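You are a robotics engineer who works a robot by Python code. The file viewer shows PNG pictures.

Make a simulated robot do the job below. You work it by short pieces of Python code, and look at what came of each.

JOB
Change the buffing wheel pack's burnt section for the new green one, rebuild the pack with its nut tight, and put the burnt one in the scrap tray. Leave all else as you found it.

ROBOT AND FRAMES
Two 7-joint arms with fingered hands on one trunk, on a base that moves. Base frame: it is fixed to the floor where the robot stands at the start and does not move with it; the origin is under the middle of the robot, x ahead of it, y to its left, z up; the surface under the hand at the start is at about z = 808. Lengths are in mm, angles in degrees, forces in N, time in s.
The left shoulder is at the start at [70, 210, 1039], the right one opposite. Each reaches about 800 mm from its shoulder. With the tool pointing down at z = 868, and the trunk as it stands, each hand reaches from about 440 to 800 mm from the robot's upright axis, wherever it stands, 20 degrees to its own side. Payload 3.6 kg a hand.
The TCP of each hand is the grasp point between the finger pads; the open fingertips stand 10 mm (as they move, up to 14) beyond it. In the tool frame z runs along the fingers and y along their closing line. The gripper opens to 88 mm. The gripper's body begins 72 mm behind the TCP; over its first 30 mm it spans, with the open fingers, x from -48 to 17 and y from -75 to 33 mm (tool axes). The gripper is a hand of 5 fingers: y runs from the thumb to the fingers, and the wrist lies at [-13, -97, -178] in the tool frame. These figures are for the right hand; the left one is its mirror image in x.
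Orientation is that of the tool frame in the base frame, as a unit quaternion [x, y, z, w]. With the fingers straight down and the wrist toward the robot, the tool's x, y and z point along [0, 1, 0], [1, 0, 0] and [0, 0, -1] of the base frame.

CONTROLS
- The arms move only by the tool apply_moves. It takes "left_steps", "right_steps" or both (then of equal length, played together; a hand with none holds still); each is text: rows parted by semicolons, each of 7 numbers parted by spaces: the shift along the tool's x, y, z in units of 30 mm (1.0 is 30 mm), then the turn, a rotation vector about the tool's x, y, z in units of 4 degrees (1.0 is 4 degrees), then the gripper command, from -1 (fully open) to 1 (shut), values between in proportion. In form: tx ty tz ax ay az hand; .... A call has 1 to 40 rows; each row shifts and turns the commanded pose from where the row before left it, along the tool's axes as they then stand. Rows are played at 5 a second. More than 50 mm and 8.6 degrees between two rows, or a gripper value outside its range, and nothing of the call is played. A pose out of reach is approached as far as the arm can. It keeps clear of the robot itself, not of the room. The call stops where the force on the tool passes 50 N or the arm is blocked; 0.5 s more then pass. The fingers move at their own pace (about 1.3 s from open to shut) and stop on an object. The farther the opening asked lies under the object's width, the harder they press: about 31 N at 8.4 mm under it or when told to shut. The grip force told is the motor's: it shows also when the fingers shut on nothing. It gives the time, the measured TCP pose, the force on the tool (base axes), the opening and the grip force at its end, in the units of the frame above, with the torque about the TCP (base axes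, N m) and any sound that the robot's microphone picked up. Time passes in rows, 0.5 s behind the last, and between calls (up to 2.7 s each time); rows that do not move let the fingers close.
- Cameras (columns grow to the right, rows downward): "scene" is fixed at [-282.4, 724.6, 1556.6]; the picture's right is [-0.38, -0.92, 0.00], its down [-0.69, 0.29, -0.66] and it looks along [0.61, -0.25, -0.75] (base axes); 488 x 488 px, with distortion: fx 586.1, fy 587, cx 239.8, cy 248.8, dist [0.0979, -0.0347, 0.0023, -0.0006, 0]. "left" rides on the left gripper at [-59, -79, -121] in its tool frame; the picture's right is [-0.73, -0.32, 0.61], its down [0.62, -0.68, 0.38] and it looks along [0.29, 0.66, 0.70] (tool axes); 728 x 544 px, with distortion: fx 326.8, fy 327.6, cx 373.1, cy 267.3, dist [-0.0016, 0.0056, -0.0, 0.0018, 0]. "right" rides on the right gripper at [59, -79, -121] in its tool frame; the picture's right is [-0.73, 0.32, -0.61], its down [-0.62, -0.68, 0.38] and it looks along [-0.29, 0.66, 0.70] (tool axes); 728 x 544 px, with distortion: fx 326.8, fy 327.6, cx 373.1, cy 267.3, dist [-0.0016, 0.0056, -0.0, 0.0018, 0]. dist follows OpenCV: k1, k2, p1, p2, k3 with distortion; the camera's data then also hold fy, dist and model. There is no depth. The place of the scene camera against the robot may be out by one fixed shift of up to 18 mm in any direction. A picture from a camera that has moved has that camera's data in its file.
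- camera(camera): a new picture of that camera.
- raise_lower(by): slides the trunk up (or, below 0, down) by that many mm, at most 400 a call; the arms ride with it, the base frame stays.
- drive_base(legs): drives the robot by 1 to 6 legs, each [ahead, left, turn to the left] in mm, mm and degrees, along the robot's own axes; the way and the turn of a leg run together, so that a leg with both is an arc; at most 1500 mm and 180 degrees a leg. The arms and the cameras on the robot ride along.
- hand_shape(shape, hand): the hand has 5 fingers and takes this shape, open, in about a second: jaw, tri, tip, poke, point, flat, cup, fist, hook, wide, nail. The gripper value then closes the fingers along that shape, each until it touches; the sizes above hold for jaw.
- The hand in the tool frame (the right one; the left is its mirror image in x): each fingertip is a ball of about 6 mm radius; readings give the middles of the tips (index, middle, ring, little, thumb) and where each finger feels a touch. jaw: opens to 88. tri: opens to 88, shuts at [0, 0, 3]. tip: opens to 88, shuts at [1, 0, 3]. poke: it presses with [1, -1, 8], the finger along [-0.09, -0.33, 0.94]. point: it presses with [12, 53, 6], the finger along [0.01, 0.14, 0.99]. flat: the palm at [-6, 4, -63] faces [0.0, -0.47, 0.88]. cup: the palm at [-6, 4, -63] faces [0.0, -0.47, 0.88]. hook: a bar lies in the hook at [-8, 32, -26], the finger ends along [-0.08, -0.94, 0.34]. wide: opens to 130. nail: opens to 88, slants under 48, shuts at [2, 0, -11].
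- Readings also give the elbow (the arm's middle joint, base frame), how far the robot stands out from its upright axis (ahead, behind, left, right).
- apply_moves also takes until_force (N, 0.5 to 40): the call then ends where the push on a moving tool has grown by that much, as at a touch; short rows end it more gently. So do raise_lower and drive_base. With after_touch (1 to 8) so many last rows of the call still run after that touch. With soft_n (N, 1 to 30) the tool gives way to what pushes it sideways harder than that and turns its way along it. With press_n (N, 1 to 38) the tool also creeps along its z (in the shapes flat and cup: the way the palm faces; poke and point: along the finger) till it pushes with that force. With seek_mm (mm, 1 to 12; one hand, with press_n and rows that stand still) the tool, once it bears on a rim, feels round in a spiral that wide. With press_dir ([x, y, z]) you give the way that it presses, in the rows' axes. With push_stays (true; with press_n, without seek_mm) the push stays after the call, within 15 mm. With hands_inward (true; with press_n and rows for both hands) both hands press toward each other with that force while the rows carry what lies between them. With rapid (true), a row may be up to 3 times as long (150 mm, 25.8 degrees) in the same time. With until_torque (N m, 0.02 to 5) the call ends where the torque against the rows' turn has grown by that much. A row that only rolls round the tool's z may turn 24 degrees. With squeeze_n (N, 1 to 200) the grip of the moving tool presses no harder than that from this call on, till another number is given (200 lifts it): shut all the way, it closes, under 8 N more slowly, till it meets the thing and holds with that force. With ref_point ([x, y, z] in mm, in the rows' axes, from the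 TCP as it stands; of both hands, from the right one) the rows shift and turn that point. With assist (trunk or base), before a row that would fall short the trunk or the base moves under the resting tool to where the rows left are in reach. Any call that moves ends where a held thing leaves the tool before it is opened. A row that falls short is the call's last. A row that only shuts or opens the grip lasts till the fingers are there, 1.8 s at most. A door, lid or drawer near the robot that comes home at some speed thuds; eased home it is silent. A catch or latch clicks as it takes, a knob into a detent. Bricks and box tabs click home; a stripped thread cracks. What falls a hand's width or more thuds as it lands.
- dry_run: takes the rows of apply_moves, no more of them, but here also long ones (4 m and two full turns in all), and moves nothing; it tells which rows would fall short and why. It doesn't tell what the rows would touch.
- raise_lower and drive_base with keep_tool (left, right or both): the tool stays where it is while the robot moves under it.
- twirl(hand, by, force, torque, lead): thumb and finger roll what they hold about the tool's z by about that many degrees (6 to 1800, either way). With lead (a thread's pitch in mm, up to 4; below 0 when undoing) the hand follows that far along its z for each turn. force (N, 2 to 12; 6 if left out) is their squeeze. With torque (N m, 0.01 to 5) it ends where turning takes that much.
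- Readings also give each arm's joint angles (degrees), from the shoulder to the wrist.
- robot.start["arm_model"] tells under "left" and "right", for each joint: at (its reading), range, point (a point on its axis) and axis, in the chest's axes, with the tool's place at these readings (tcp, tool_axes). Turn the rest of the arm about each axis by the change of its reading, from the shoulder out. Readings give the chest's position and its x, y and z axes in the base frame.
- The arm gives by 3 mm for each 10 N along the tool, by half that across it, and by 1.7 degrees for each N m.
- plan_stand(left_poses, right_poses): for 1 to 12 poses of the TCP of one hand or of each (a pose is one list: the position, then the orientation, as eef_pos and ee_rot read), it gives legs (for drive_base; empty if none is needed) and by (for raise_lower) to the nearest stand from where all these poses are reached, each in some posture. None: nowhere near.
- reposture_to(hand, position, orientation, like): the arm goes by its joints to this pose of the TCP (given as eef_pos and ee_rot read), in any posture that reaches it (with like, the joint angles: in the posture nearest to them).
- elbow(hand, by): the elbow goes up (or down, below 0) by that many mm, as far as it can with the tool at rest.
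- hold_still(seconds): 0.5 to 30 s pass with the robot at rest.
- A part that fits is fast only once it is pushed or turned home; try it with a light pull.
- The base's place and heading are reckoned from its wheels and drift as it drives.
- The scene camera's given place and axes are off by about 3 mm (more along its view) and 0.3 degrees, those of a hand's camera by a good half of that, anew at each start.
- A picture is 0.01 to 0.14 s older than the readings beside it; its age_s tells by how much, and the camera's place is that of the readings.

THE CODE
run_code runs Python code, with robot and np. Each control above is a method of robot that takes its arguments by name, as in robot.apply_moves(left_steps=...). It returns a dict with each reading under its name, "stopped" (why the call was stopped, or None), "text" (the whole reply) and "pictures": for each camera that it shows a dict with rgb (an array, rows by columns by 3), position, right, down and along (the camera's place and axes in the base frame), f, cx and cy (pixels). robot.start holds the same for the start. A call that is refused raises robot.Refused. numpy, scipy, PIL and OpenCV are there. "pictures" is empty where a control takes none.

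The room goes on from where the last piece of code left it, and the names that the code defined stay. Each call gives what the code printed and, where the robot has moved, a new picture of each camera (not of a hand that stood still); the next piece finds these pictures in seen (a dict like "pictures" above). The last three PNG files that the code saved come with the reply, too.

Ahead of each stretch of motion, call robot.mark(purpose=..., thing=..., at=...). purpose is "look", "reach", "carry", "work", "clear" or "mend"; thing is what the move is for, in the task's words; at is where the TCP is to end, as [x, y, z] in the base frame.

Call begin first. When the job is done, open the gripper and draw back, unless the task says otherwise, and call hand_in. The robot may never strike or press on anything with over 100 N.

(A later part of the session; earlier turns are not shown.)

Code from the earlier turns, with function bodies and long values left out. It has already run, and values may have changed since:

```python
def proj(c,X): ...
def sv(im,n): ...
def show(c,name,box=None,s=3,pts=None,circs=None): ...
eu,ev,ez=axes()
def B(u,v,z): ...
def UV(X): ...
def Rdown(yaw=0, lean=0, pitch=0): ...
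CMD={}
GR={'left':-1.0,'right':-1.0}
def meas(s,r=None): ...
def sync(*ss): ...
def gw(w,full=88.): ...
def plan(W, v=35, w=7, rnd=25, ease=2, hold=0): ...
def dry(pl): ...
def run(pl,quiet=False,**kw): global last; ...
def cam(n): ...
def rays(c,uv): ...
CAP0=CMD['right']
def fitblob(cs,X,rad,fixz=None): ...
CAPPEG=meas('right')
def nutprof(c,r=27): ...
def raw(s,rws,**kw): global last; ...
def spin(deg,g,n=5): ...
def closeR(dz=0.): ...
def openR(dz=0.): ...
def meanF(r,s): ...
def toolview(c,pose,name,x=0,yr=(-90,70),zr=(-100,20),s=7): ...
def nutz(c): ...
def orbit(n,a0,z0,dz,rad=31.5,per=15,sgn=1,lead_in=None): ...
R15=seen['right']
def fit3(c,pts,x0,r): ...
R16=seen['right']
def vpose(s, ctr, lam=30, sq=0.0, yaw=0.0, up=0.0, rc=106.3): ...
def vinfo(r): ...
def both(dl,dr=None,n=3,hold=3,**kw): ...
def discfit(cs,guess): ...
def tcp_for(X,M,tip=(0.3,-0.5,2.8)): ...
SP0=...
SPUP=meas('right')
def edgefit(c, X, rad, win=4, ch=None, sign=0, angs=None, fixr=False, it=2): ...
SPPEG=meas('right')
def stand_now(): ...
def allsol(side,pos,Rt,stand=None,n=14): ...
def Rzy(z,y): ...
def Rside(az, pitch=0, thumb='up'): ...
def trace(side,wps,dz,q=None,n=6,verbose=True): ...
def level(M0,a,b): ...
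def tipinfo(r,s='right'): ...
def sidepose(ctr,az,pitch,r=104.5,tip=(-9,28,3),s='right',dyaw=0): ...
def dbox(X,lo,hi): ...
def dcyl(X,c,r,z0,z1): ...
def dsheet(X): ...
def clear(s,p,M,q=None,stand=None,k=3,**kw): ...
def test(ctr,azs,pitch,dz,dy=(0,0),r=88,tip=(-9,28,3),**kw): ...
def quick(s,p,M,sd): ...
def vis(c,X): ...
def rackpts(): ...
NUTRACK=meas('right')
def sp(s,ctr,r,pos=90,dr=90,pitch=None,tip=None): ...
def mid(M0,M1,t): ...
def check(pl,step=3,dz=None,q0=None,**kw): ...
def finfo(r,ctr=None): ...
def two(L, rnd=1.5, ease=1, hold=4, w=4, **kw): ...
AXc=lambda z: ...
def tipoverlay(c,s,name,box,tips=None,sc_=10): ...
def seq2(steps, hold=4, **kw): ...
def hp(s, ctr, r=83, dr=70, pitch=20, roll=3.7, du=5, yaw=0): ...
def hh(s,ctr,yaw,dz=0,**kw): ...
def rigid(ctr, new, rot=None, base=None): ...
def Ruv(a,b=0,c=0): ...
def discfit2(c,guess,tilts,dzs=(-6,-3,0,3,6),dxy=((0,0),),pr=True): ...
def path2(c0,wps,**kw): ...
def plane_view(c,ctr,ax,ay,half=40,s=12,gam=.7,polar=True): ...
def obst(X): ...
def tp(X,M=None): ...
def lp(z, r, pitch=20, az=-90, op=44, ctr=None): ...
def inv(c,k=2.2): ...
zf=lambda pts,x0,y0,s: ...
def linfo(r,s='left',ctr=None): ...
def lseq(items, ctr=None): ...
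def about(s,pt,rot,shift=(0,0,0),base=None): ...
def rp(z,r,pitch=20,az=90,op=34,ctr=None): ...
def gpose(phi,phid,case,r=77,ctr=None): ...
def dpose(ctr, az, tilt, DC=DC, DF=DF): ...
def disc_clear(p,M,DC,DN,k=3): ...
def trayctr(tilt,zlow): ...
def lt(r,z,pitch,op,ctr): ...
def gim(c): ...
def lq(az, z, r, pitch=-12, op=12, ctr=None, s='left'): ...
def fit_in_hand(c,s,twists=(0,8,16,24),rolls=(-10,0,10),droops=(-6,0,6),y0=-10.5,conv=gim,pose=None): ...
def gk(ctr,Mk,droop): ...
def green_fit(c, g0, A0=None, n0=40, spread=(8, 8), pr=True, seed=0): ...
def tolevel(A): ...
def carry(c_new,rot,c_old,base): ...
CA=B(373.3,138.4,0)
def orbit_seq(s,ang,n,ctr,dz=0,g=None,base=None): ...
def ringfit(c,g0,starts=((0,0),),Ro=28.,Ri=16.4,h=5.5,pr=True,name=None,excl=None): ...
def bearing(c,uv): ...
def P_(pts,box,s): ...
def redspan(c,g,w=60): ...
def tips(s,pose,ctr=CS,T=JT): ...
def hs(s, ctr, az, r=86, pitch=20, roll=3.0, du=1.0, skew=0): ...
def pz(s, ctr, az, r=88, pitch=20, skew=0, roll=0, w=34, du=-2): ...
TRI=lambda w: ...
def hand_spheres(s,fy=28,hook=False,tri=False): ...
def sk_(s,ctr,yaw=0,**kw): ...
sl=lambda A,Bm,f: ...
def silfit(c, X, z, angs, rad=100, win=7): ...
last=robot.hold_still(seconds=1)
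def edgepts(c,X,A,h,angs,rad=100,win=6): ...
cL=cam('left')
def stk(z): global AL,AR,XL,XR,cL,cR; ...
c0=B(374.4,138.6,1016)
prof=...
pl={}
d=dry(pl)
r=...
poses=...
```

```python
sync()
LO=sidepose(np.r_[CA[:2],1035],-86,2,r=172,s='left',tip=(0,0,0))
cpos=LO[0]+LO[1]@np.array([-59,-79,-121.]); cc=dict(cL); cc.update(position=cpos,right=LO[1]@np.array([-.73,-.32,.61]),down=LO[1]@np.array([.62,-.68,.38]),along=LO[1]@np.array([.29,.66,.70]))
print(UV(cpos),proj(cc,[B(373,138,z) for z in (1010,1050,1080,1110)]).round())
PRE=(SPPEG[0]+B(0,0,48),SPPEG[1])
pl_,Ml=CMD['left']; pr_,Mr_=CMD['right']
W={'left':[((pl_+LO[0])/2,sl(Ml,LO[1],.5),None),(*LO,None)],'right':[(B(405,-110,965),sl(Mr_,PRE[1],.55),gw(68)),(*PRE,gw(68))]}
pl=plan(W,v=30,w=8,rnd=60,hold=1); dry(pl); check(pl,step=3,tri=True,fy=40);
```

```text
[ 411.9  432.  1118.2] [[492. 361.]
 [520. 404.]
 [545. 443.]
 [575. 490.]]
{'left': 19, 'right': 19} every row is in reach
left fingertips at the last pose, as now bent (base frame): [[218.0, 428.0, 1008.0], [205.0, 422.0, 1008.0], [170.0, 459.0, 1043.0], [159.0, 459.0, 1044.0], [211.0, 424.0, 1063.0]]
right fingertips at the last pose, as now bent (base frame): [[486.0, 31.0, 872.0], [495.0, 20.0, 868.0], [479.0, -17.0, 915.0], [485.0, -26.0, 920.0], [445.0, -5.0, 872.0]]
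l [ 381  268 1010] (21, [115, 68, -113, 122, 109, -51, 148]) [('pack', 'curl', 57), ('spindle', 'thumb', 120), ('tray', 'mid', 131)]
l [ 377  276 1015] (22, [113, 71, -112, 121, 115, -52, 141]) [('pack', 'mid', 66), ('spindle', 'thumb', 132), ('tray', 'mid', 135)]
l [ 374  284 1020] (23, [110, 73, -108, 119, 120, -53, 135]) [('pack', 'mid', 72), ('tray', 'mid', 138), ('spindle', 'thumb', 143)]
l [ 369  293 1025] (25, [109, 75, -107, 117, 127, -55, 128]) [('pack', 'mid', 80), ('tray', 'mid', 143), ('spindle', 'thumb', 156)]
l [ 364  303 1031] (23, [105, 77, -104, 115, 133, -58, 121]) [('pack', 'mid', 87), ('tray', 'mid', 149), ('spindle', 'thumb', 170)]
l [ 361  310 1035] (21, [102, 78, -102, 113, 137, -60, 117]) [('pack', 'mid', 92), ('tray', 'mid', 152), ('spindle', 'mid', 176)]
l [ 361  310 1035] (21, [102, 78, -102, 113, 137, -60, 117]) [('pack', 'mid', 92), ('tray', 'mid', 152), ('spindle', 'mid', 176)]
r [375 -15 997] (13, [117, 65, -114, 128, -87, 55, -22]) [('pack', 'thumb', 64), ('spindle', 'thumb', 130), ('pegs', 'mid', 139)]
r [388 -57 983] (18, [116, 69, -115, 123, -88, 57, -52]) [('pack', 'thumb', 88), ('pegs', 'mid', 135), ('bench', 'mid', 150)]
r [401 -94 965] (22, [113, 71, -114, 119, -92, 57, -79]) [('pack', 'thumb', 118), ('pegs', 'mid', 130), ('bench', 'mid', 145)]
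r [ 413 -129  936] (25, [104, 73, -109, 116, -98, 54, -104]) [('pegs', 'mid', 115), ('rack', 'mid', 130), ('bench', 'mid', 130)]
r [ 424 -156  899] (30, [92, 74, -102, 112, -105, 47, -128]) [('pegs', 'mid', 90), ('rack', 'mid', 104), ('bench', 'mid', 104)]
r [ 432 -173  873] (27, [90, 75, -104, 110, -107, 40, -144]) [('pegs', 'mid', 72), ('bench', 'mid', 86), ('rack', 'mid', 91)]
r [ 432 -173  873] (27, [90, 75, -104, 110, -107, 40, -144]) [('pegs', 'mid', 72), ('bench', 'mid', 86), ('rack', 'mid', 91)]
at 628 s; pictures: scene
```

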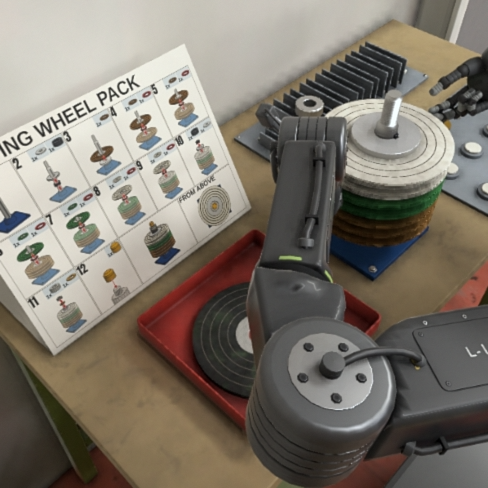

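```python
robot.mark(purpose='reach',thing='spacer with washer',at=SPPEG[0].round().tolist())
r=run(pl); tipinfo(r)
cR=cam('right'); cL=cam('left')
show(cR,'r.png',box=(250,220,470,460),s=4.5)
for z in (832,834,836): print(edgefit(cR,B(432,-175,z),27,ch='yellow',sign=-1,angs=range(-10,200,5)))
ref=[(n,UV(v['position']).round().tolist()) for n,v in globals().items() if isinstance(v,dict) and 'rgb' in v and n[0]=='R' and np.linalg.norm(UV(v['position'])-[360,-130,950])<120]; print(ref)
```

```text
left uvz [ 360.4  309.7 1034.8] err [-0.9 -0.3 -0.2] [ 0.1  0.2 -0.4] F [ 0.7 -0.1 -0.1] T [0.04, -0.01, 0.0] w 42.5 gf 0.0 q [102.0, 77.2, -100.3, 113.5, 136.4, -60.5, 117.7] elb [  81.6  629.1 1136.6]
right uvz [ 434.8 -173.8  874.2] err [ 2.8 -0.5  1.2] [-0.2 -0.   0.3] F [0.1 0.6 0.2] T [0.0, -0.02, 0.0] w 65.8 gf 0.1 q [107.2, 72.8, -124.2, 109.4, -104.4, 34.9, -143.3] elb [  98.6 -368.3 1140.5]
t 631.7 chest [ -79.5  125.4 1120.2] stopped None ["left joints allow a turn about the tool's z of: [60.0, -40.0]", "right joints allow a turn about the tool's z of: [120.0, -10.0]", 'stops so far: 1']
tips [[7.3, 40.3, 3.9], [-7.1, 39.0, 2.8], [-21.1, -6.1, -46.2], [0.1, -41.1, 2.3]] touch None
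 uvz [[473.0, -158.8, 871.5], [474.3, -173.1, 870.2], [434.0, -203.0, 916.2], [394.2, -180.8, 872.0]]
[ 431.5 -171.7  832.    26.5    0.1   42. ]
[ 430.5 -171.4  834.    26.2    0.1   42. ]
[ 429.5 -171.2  836.    25.8    0.1   42. ]
[('R0', [391.0, -91.0, 1021.0]), ('R15', [341.0, -207.0, 982.0]), ('R16', [343.0, -212.0, 950.0]), ('R22', [350.0, -150.0, 988.0]), ('R28', [362.0, -189.0, 998.0]), ('R45', [271.0, -124.0, 972.0]), ('R46', [272.0, -123.0, 951.0]), ('RP2', [271.0, -122.0, 950.0]), ('RP3', [272.0, -123.0, 949.0])]
at 632 s; pictures: scene, right, left, r.png
```

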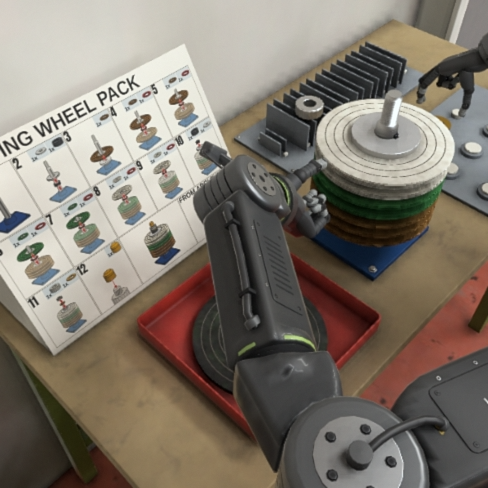

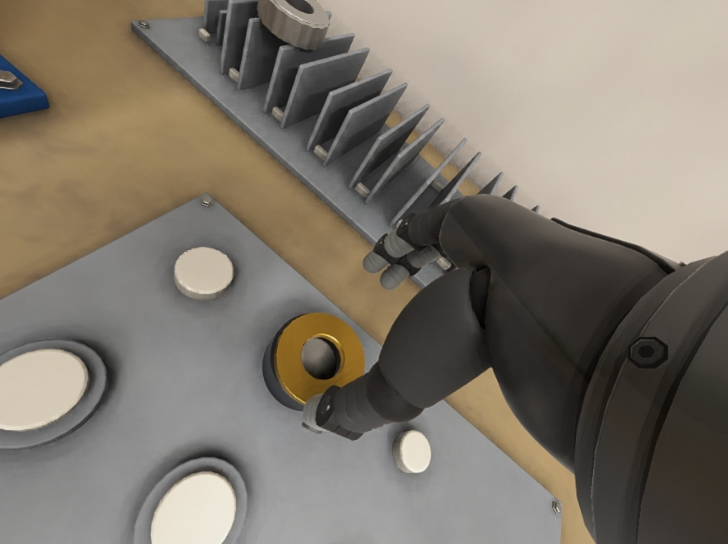

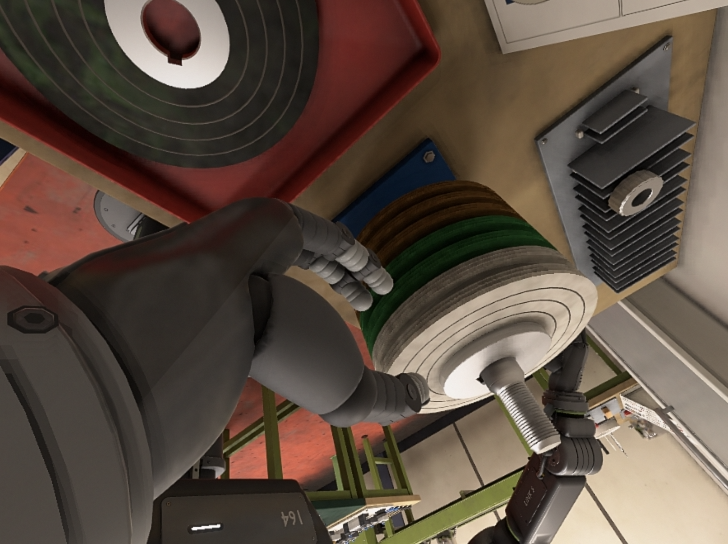

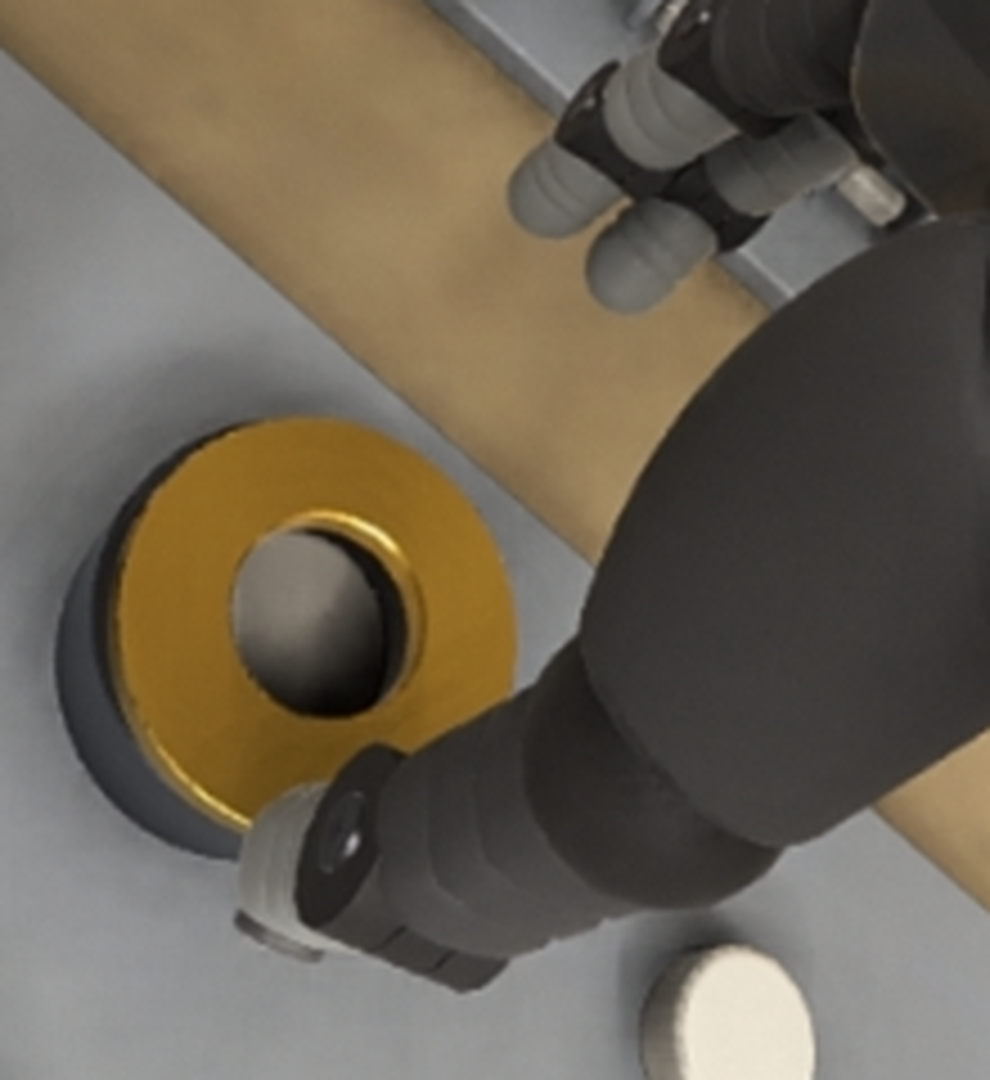

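```python
for z in (807,809,811): print('spacer foot',edgefit(cR,B(431,-170,z),26,win=5,sign=1,angs=range(100,200,4)))
print('washer bore',edgefit(cR,B(430.5,-171.4,834),12.5,win=2.5,ch='yellow',sign=1,angs=range(100,260,5)))
sv(np.hstack([plane_view(cR,B(431.8,-172.7,z),-ev,eu,half=40,s=9) for z in (808.5,834.5)]),'k.png')
show(R16,'r16.png',box=(200,180,520,480),s=3); print(UV(R16['position']),UV(R15['position']))
```

```text
spacer foot [ 432.2 -168.9  807.    26.1    0.    25. ]
spacer foot [ 431.4 -168.7  809.    25.9    0.    25. ]
spacer foot [ 430.5 -168.5  811.    25.6    0.    25. ]
washer bore [ 430.6 -170.8  834.    12.2    0.    32. ]
[ 342.8 -212.   950.3] [ 341.5 -206.7  982.3]
at 632 s; pictures: k.png, r16.png
```

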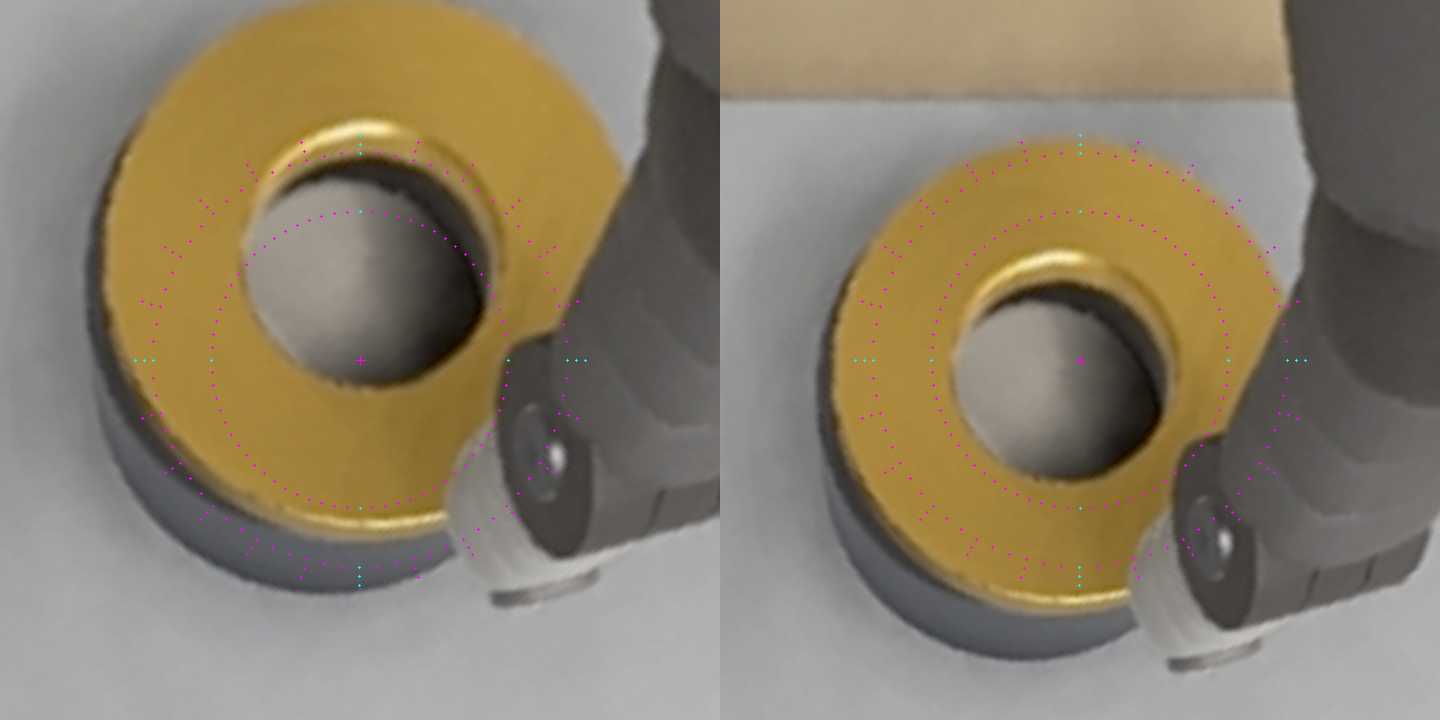

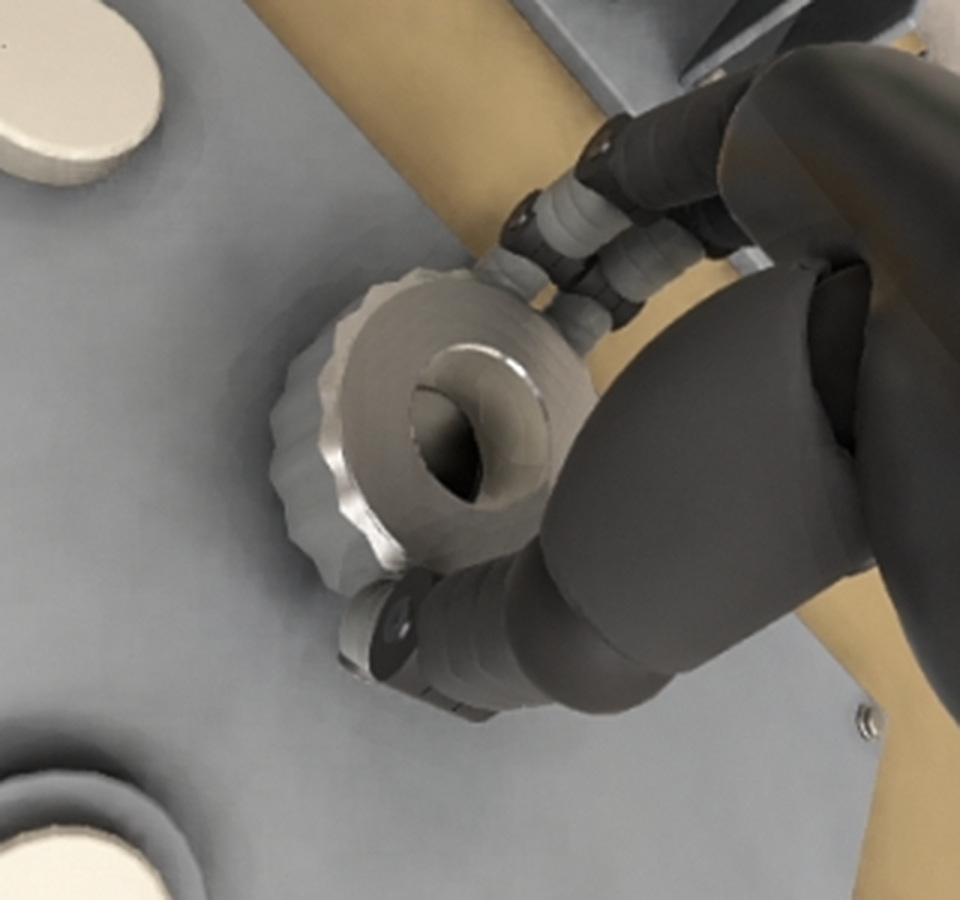

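```python
MS=SPPEG[1]; tg=B(431.6,-168.8,821.5)-MS@np.array([.2,-.5,3.]); print(UV(tg))
tgc=tg+B(-1.2,.3,-.5)   # the arm has been landing a little ahead and high
pl=plan({'right':[(tgc+B(0,0,22),MS,gw(68),12),(tgc,MS,gw(68),7)]},rnd=8,ease=1,hold=2)
r=run(pl); tipinfo(r)
```

```text
[ 432.2 -169.4  824.4]
right uvz [ 433.6 -169.3  825. ] err [ 2.6 -0.2  1.1] [-0.2 -0.   0.3] F [-0.6 -0.9  0.3] T [0.01, -0.01, -0.03] w 65.8 gf 0.1 q [99.7, 70.0, -124.8, 107.0, -112.9, 28.4, -136.6] elb [ 118.6 -362.1 1127.4]
t 633.6 chest [ -79.5  125.4 1120.2] stopped None ['left_mean force: [0.14, 0.21, -0.19]', 'right_mean force: [-0.18, -0.11, -0.21]', "right joints allow a turn about the tool's z of: [130.0, 0.0]", 'stops so far: 1']
tips [[7.3, 40.3, 3.9], [-7.1, 39.0, 2.8], [-21.1, -6.1, -46.2], [0.1, -41.1, 2.3]] touch None
 uvz [[471.8, -154.3, 822.3], [473.2, -168.6, 821.0], [432.9, -198.5, 867.0], [393.1, -176.3, 822.8]]
at 634 s; pictures: scene, right
```

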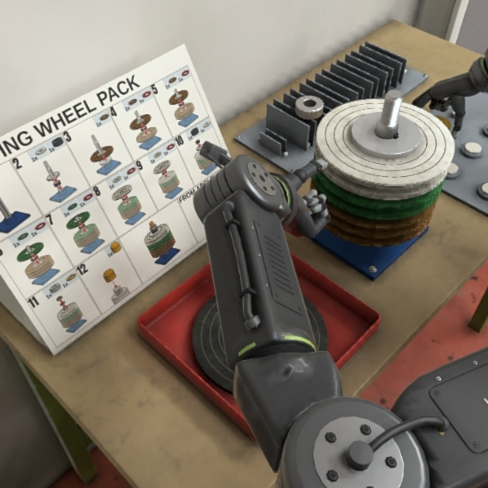

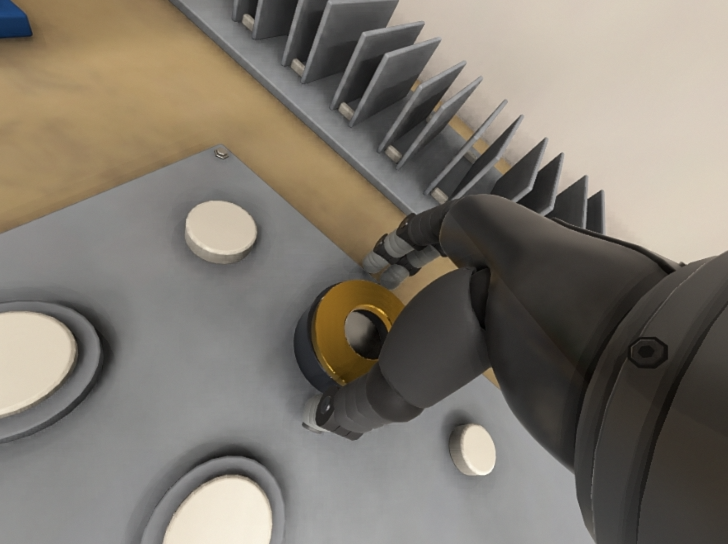

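```python
p,M=CMD['right']; p=p+B(-.8,0,0)
robot.mark(purpose='carry',thing='spacer with washer',at=SP0[0].round().tolist())
pl={'right':[(p,M,gw(58)),(p,M,gw(30)),(p,M,gw(30))]+[(p+B(0,0,z),M,gw(30)) for z in (2,6,13,22,32)]}
r=run(pl,squeeze_n=16); tipinfo(r)
cR=cam('right'); p_,M_=meas('right'); zb=p_[2]-16.6
print('foot',edgefit(cR,np.r_[p_[:2],zb],26,win=5,sign=1,angs=range(100,190,4),fixr=True))
print('washer',edgefit(cR,np.r_[p_[:2],zb+25.6],26,win=5,ch='yellow',sign=-1,angs=range(10,170,5),fixr=True))
print('washer bore',edgefit(cR,np.r_[p_[:2]+B(-1,-2,0)[:2],zb+25.6],12.4,win=3,ch='yellow',sign=1,angs=range(90,200,5),fixr=True))
show(cR,'r.png',box=(270,240,440,440),s=5)
```

```text
right uvz [ 434.8 -170.1  855.2] err [ 4.6 -1.  -0.7] [-0.2 -0.   0.3] F [-0.5 -0.2 -1.9] T [0.0, 0.0, 0.02] w 42.4 gf 16.1 q [103.6, 72.1, -123.1, 109.1, -107.9, 33.2, -140.6] elb [ 106.7 -367.9 1131.7]
t 636.6 chest [ -79.2  125.4 1120.2] stopped None ['right_touch: [[6.9, 24.9, 3.8], [-7.2, 26.2, 2.6], -, -, [-1.9, -24.9, 1.5]]', "right joints allow a turn about the tool's z of: [120.0, 0.0]", 'stops so far: 1']
tips [[6.4, 27.7, 3.4], [-7.9, 30.7, 2.6], [-21.3, -4.8, -54.6], [0.2, -29.0, 2.3]] touch [[6.9, 24.9, 3.8], [-7.2, 26.2, 2.6], None, None, [-1.9, -24.9, 1.5]]
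 uvz [[460.8, -158.3, 852.9], [466.3, -171.8, 851.2], [435.7, -200.7, 905.4], [406.2, -174.8, 853.0]]
foot [ 436.3 -169.8  838.6   26.     0.1   23. ]
washer [ 435.4 -173.   864.2   26.     0.1   32. ]
washer bore [ 435.3 -172.9  864.2   12.4    0.1   22. ]
at 637 s; pictures: scene, right, r.png
```

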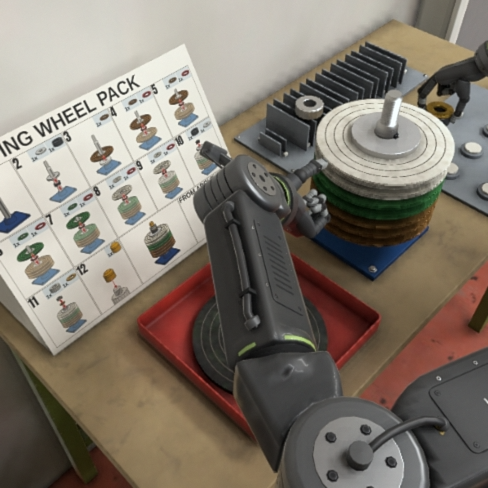

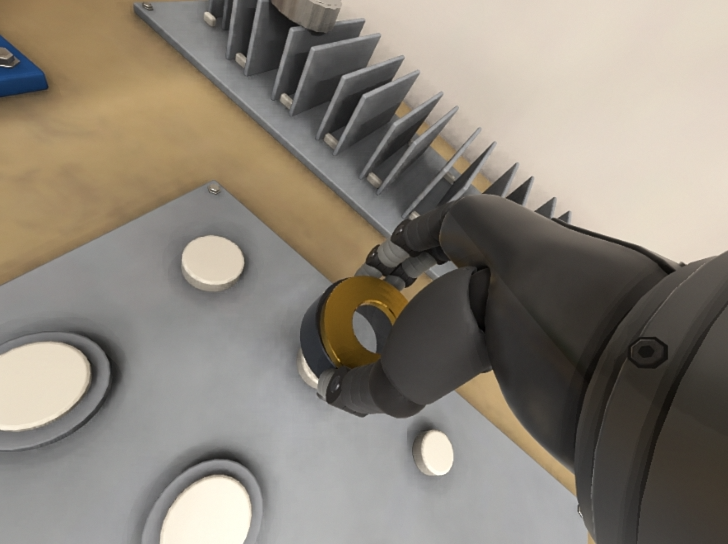

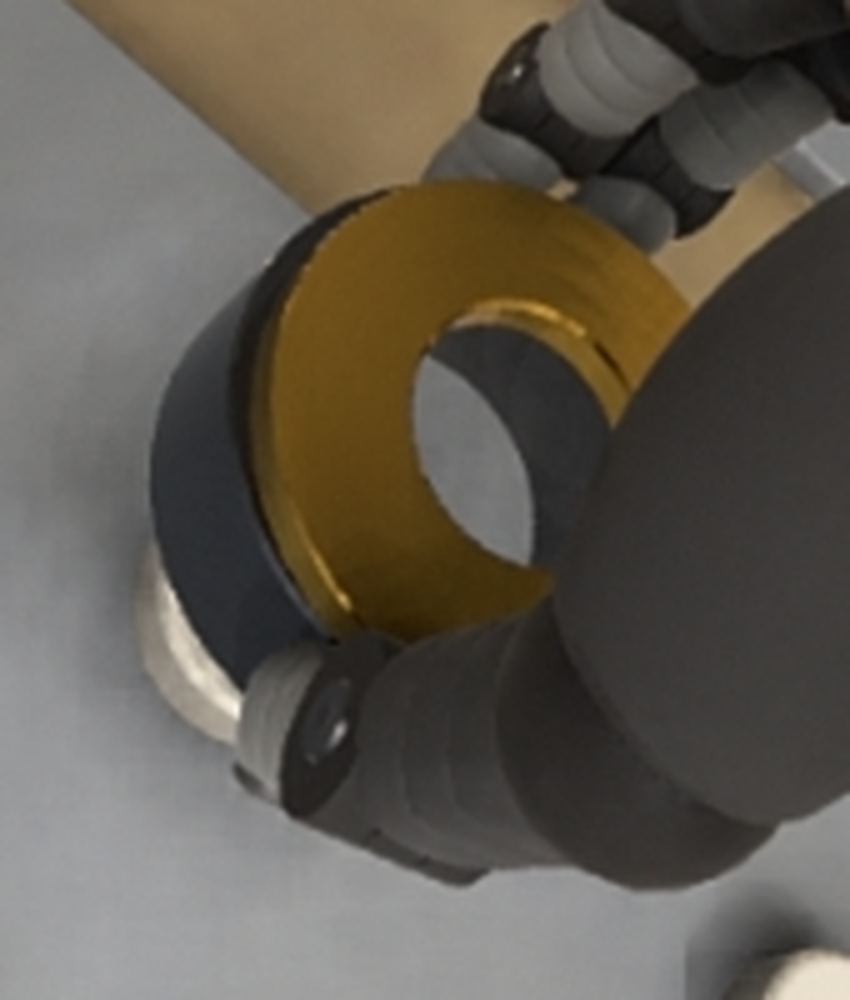

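```python
sync('right'); p,M=CMD['right']; tg=B(372.6,139.5,1106)
pl=plan({'right':[(p+B(-3,5,70),M,None,22),(B(405,-40,1095),M,None,30),(tg+B(3,-28,14),M,None,26),(tg,M,None,9)]},rnd=55,ease=3,hold=2)
d=dry(pl); check(pl,step=4,tri=True,k=2)
if 'every row' in d['text']:
    r=run(pl); tipinfo(r)
    cR=cam('right'); cL=cam('left'); p_,M_=meas('right'); zb=p_[2]-16.6
    print('foot',edgefit(cR,np.r_[p_[:2]+B(1.5,.3,0)[:2],zb],26,win=4,sign=1,angs=range(100,190,4),fixr=True))
    print('washer',edgefit(cR,np.r_[p_[:2]+B(.5,-2.8,0)[:2],zb+25.6],26,win=4,ch='yellow',sign=-1,angs=range(10,170,5),fixr=True))
    show(cR,'r.png',box=(270,240,440,440),s=5); show(cL,'l.png',box=(490,390,630,520),s=8)
```

```text
{'right': 26} every row is in reach
right fingertips at the last pose, as now bent (base frame): [[305.0, 295.0, 1104.0], [315.0, 285.0, 1103.0], [298.0, 246.0, 1158.0], [304.0, 237.0, 1160.0], [262.0, 258.0, 1105.0]]
r [ 432 -165  909] (27, [97, 75, -105, 112, -104, 45, -144]) [('pegs', 'mid', 107), ('rack', 'mid', 115)]
r [ 420 -111  999] (25, [118, 69, -113, 118, -98, 55, -134]) [('pack', 'mid', 145), ('rack', 'mid', 185)]
r [ 404  -35 1086] (22, [135, 55, -117, 118, -87, 59, -123]) [('pack', 'mid', 122), ('spindle', 'mid', 154)]
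r [ 385   61 1112] (23, [140, 38, -116, 117, -83, 57, -109]) [('spindle', 'mid', 79), ('pack', 'mid', 121)]
r [ 375  120 1115] (24, [140, 28, -113, 114, -83, 57, -101]) [('spindle', 'mid', 57), ('pack', 'mid', 125)]
r [ 373  139 1106] (24, [139, 25, -113, 114, -84, 56, -97]) [('spindle', 'mid', 46), ('pack', 'mid', 116)]
r [ 373  139 1106] (25, [139, 25, -113, 114, -84, 56, -97]) [('spindle', 'mid', 46), ('pack', 'mid', 116)]
right uvz [ 369.6  139.6 1107.6] err [-3.   0.1  1.6] [-0.1 -0.1 -0.1] F [-0.1 -0.1 -2.4] T [0.0, 0.01, 0.02] w 42.5 gf 16.0 q [128.6, 28.7, -101.0, 115.4, -91.2, 66.3, -96.0] elb [ 213.4 -203.3 1295.7]
t 642.7 chest [ -78.8  127.3 1122.6] stopped None ['left_mean force: [-0.06, 0.17, -0.13]', 'right_mean force: [0.26, 0.15, -2.7]', 'right_touch: [[4.9, 24.8, 2.0], [-6.9, 26.3, 3.1], -, -, [-1.0, -25.1, 2.8]]', "right joints allow a turn about the tool's z of: [80.0, -50.0]", 'stops so far: 1']
tips [[7.2, 29.8, 3.1], [-8.3, 30.1, 3.1], [-21.6, -3.5, -54.6], [1.0, -28.8, 2.9]] touch [[4.9, 24.8, 2.0], [-6.9, 26.3, 3.1], None, None, [-1.0, -25.1, 2.8]]
 uvz [[397.6, 152.4, 1105.7], [400.6, 137.4, 1103.1], [371.7, 109.1, 1157.8], [341.0, 135.9, 1105.0]]
foot [ 371.7  138.6 1091.    26.     0.1   23. ]
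washer [ 369.3  135.5 1116.6   26.     0.3   32. ]
at 643 s; pictures: scene, right, r.png, l.png
```

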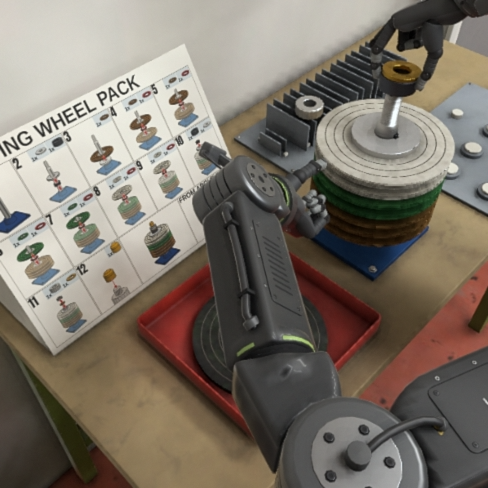

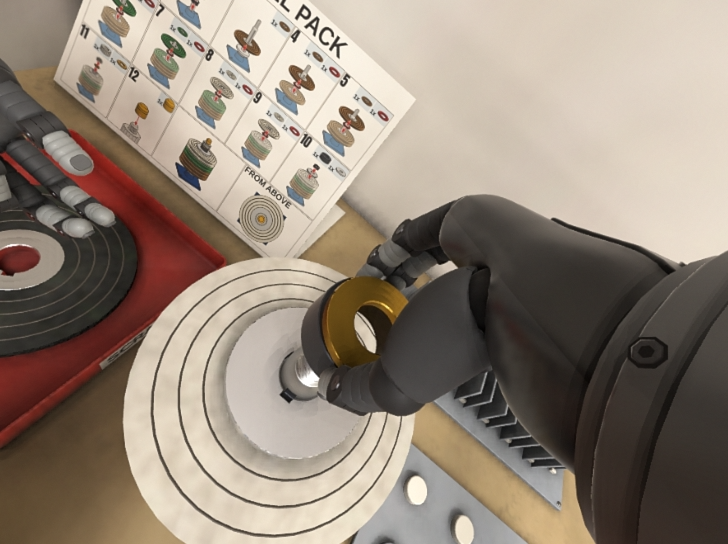

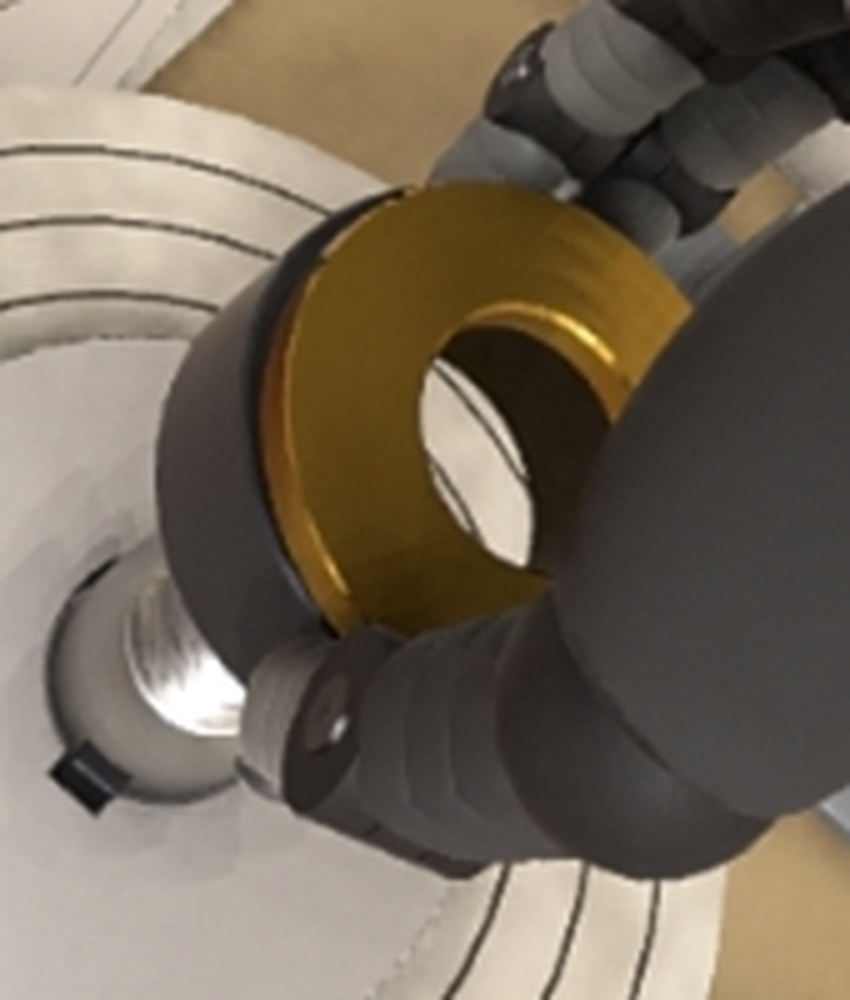

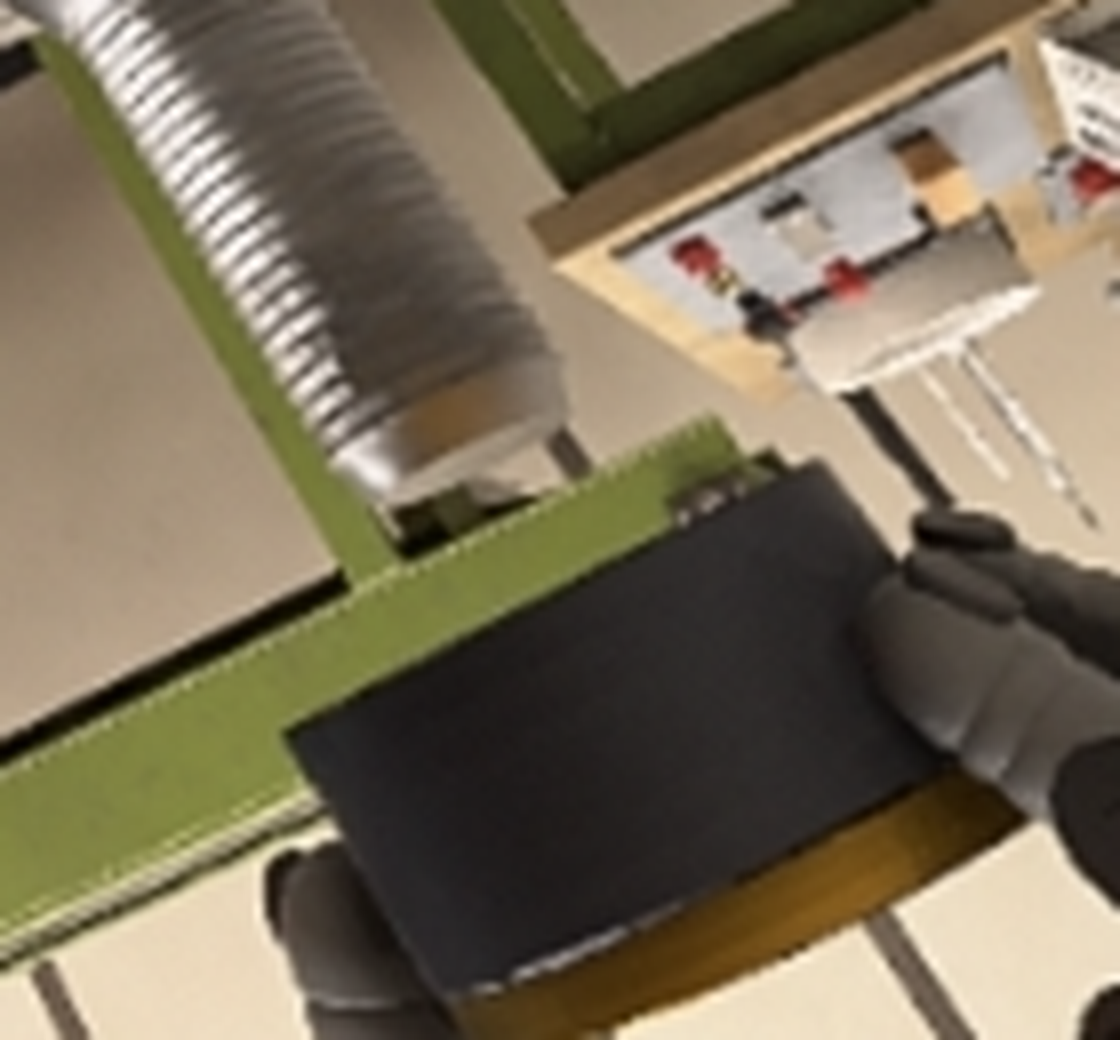

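```python
def onaxisplane(c,uv,X0):
    # point on the upright plane through X0 that faces the camera: (sideways, z)
    n=(np.array(X0)-c['position'])*[1,1,0]; n/=np.linalg.norm(n); sdir=np.cross(ez,n); d=rays(c,np.array(uv,float)); X=c['position']+d*(((X0-c['position'])@n)/(d@n))[:,None]
    return np.c_[(X-X0)@sdir,X[:,2]].round(1),UV(sdir).round(2)
X0=B(374,138.5,1079)
print(onaxisplane(cL,P_([(333,462),(556,350),(288,735),(820,462),(440,1000),(960,770),(1030,822)],(490,390),8),X0))
XR,AR=discfit2(cR,B(374,138,1003),[(0,0)],dzs=(-2,0,2))
print('flange',edgefit(cR,np.r_[XR[:2],XR[2]+10.3],50,win=4,angs=range(60,260,5)))
```

```text
(array([[ -12.1, 1075.1],
       [  10.2, 1074.9],
       [ -28. , 1091.5],
       [  23.3, 1090.1],
       [ -27.6, 1111.2],
       [  17.9, 1111.3],
       [  20. , 1115.7]]), array([ 1. , -0.1,  0. ]))
ctr [ 373.3  138.2 1002.6] tilt(u,v) [-0.1 -0.1] 0.06 [204]
flange [ 373.   138.  1012.9   49.8    0.2   40. ]
at 643 s; pictures: none, as the robot has not moved
```

```python
sync('right'); p,M=CMD['right']; c0=p+B(1.5,0,-6)
P=lambda d:carry(c0+B(*d),Ruv(0,-1.2),c0,(p,M))
pl=plan({'right':[(*P((2.9,1.9,-7)),None,4),(*P((2.9,1.9,-28)),None,7),(*P((2.9,1.9,-46)),None,5),(*P((1.6,-.4,-55)),None,4)]},rnd=2,ease=1,hold=2)
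r=run(pl); tipinfo(r)
cR=cam('right'); cL=cam('left'); p_,M_=meas('right'); zb=p_[2]-16.6
XR,AR=discfit2(cR,B(374,138,1003),[(0,0)],dzs=(-2,0,2))
print('foot',edgefit(cR,np.r_[p_[:2]+B(2,-1,0)[:2],zb],26,win=4,sign=1,angs=range(100,190,4),fixr=True))
print('washer',edgefit(cR,np.r_[p_[:2]+B(1.5,-1,0)[:2],zb+25.6],26,win=4,ch='yellow',sign=-1,angs=range(10,170,5),fixr=True))
show(cR,'r.png',box=(270,240,440,440),s=5); show(cL,'l.png',box=(460,340,600,470),s=8)
```

```text
right uvz [ 372.8  140.4 1051.5] err [ 1.7  1.2 -1.1] [ 0.1  0.2 -0.1] F [ 0.2 -0.3 -2.7] T [-0.02, 0.04, -0.01] w 42.5 gf 16.1 q [124.9, 28.3, -106.2, 120.6, -101.6, 62.4, -88.2] elb [ 226.4 -205.6 1280.3]
t 645.9 chest [ -78.7  127.5 1122.1] stopped None ['left_mean force: [-0.15, 0.0, 0.07]', 'right_mean force: [0.09, 0.49, -2.35]', 'right_touch: [[4.6, 25.0, 3.2], [-6.1, 26.9, 3.2], -, -, [0.0, -25.8, 3.5]]', "right joints allow a turn about the tool's z of: [90.0, -50.0]", 'stops so far: 1']
tips [[5.8, 28.7, 3.0], [-7.7, 29.0, 2.9], [-21.6, -3.5, -54.6], [1.0, -28.8, 2.9]] touch [[4.6, 25.0, 3.2], [-6.1, 26.9, 3.2], None, None, [0.0, -25.8, 3.5]]
 uvz [[400.0, 151.6, 1049.9], [402.7, 138.6, 1047.8], [374.0, 109.8, 1101.7], [344.2, 136.7, 1048.4]]
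ctr [ 373.7  139.8 1003.2] tilt(u,v) [ 0. -0.] 0.06 [191]
foot [ 373.4  138.9 1034.9   26.     0.4   22. ]
washer [ 373.   139.3 1060.5   26.     0.3   32. ]
at 646 s; pictures: scene, right, r.png, l.png
```

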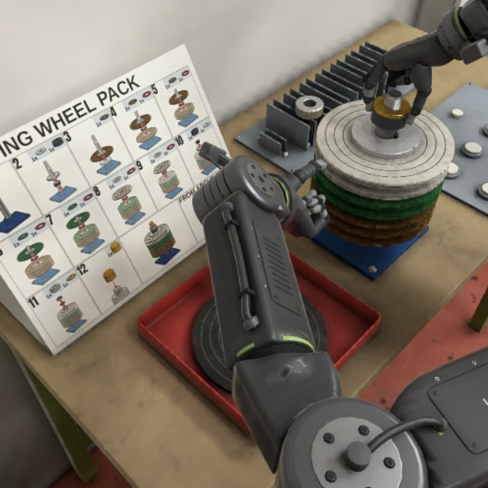

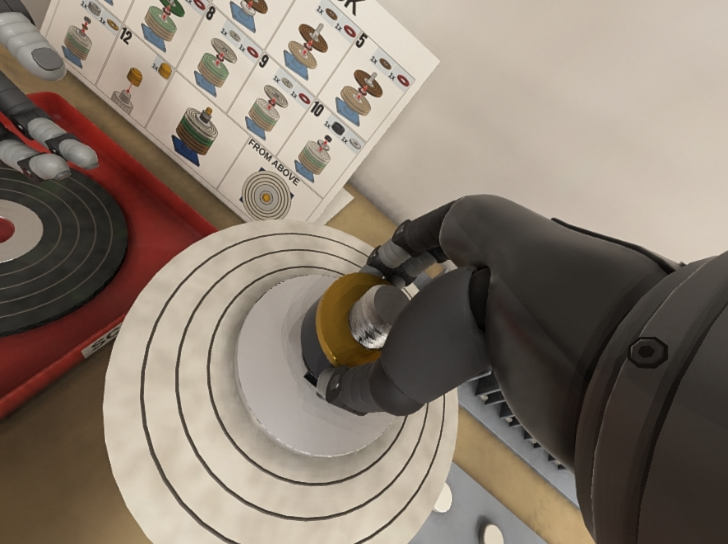

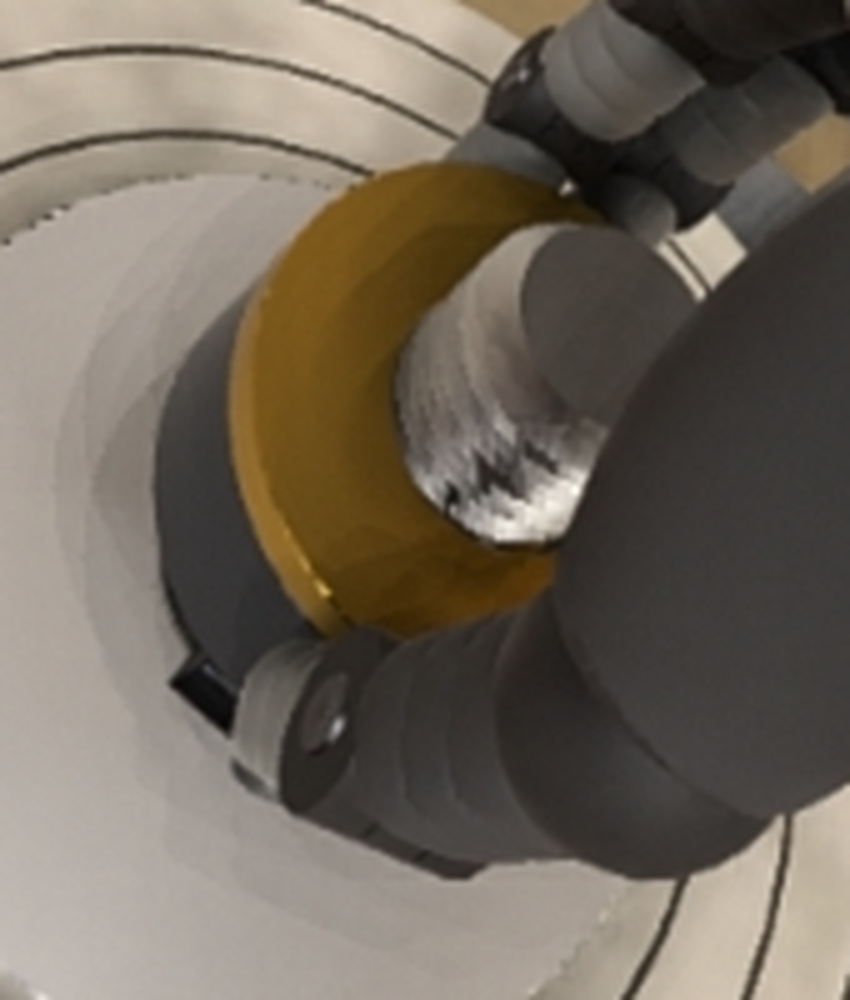

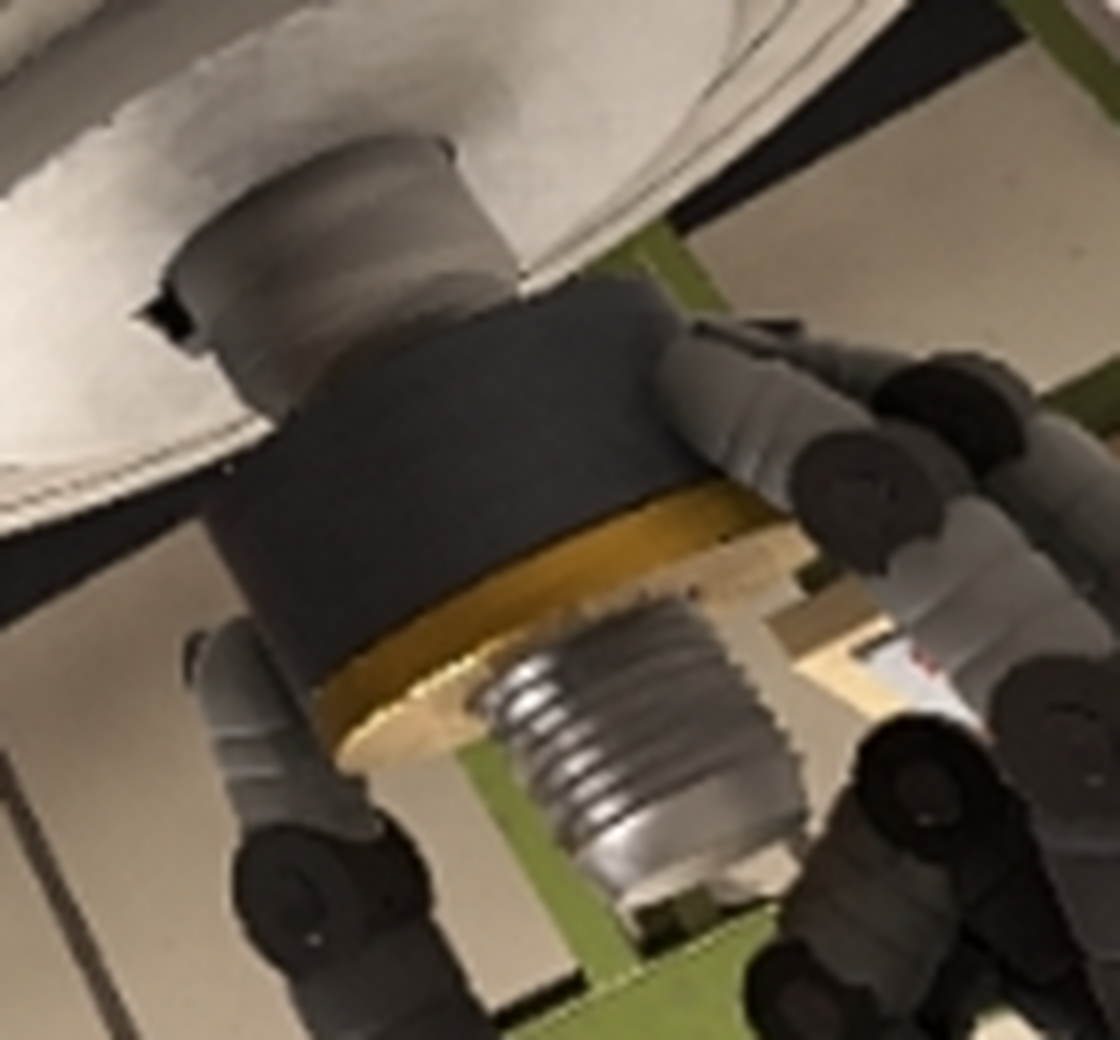

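```python
p,M=CMD['right']
pl={'right':[(p+B(.2,.5,-z),M,GR['right']) for z in (3,6.5,10,13,15.5,17.5,19.5,21,22.5,24)]}
r=run(pl,until_force=4); tipinfo(r)
cL=cam('left'); show(cL,'l.png',box=(450,330,590,460),s=8)
```

```text
right uvz [ 371.7  140.  1030.8] err [0.4 0.3 2.2] [-0.1  0.2  0.1] F [ 0.6  0.3 -0.5] T [-0.01, 0.07, 0.07] w 42.5 gf 16.0 q [122.7, 27.9, -107.7, 121.9, -105.5, 61.8, -85.6] elb [ 233.2 -203.9 1267.7]
t 648.7 chest [ -78.9  127.6 1122.1] stopped stopped in row 10 (right hand): the force on the tool changed by as much as was asked; the commanded pose now lies on the row's line, as far along as the tool got ['right_touch: [[4.6, 25.3, 3.0], [-7.0, 25.6, 3.4], -, -, [-0.6, -24.6, 3.2]]', "right joints allow a turn about the tool's z of: [100.0, -50.0]", 'stops so far: 1', "stopped in row 10 (right hand): the force on the tool changed by as much as was asked; the commanded pose now lies on the row's line, as far along as the tool got"]
tips [[6.6, 27.3, 4.1], [-7.6, 30.1, 2.9], [-21.6, -3.5, -54.6], [1.0, -28.8, 2.9]] touch [[4.6, 25.3, 3.0], [-7.0, 25.6, 3.4], None, None, [-0.6, -24.6, 3.2]]
 uvz [[397.2, 152.0, 1028.2], [402.6, 138.5, 1027.2], [372.9, 109.6, 1081.1], [343.1, 136.3, 1027.7]]
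at 649 s; pictures: scene, right, l.png
```

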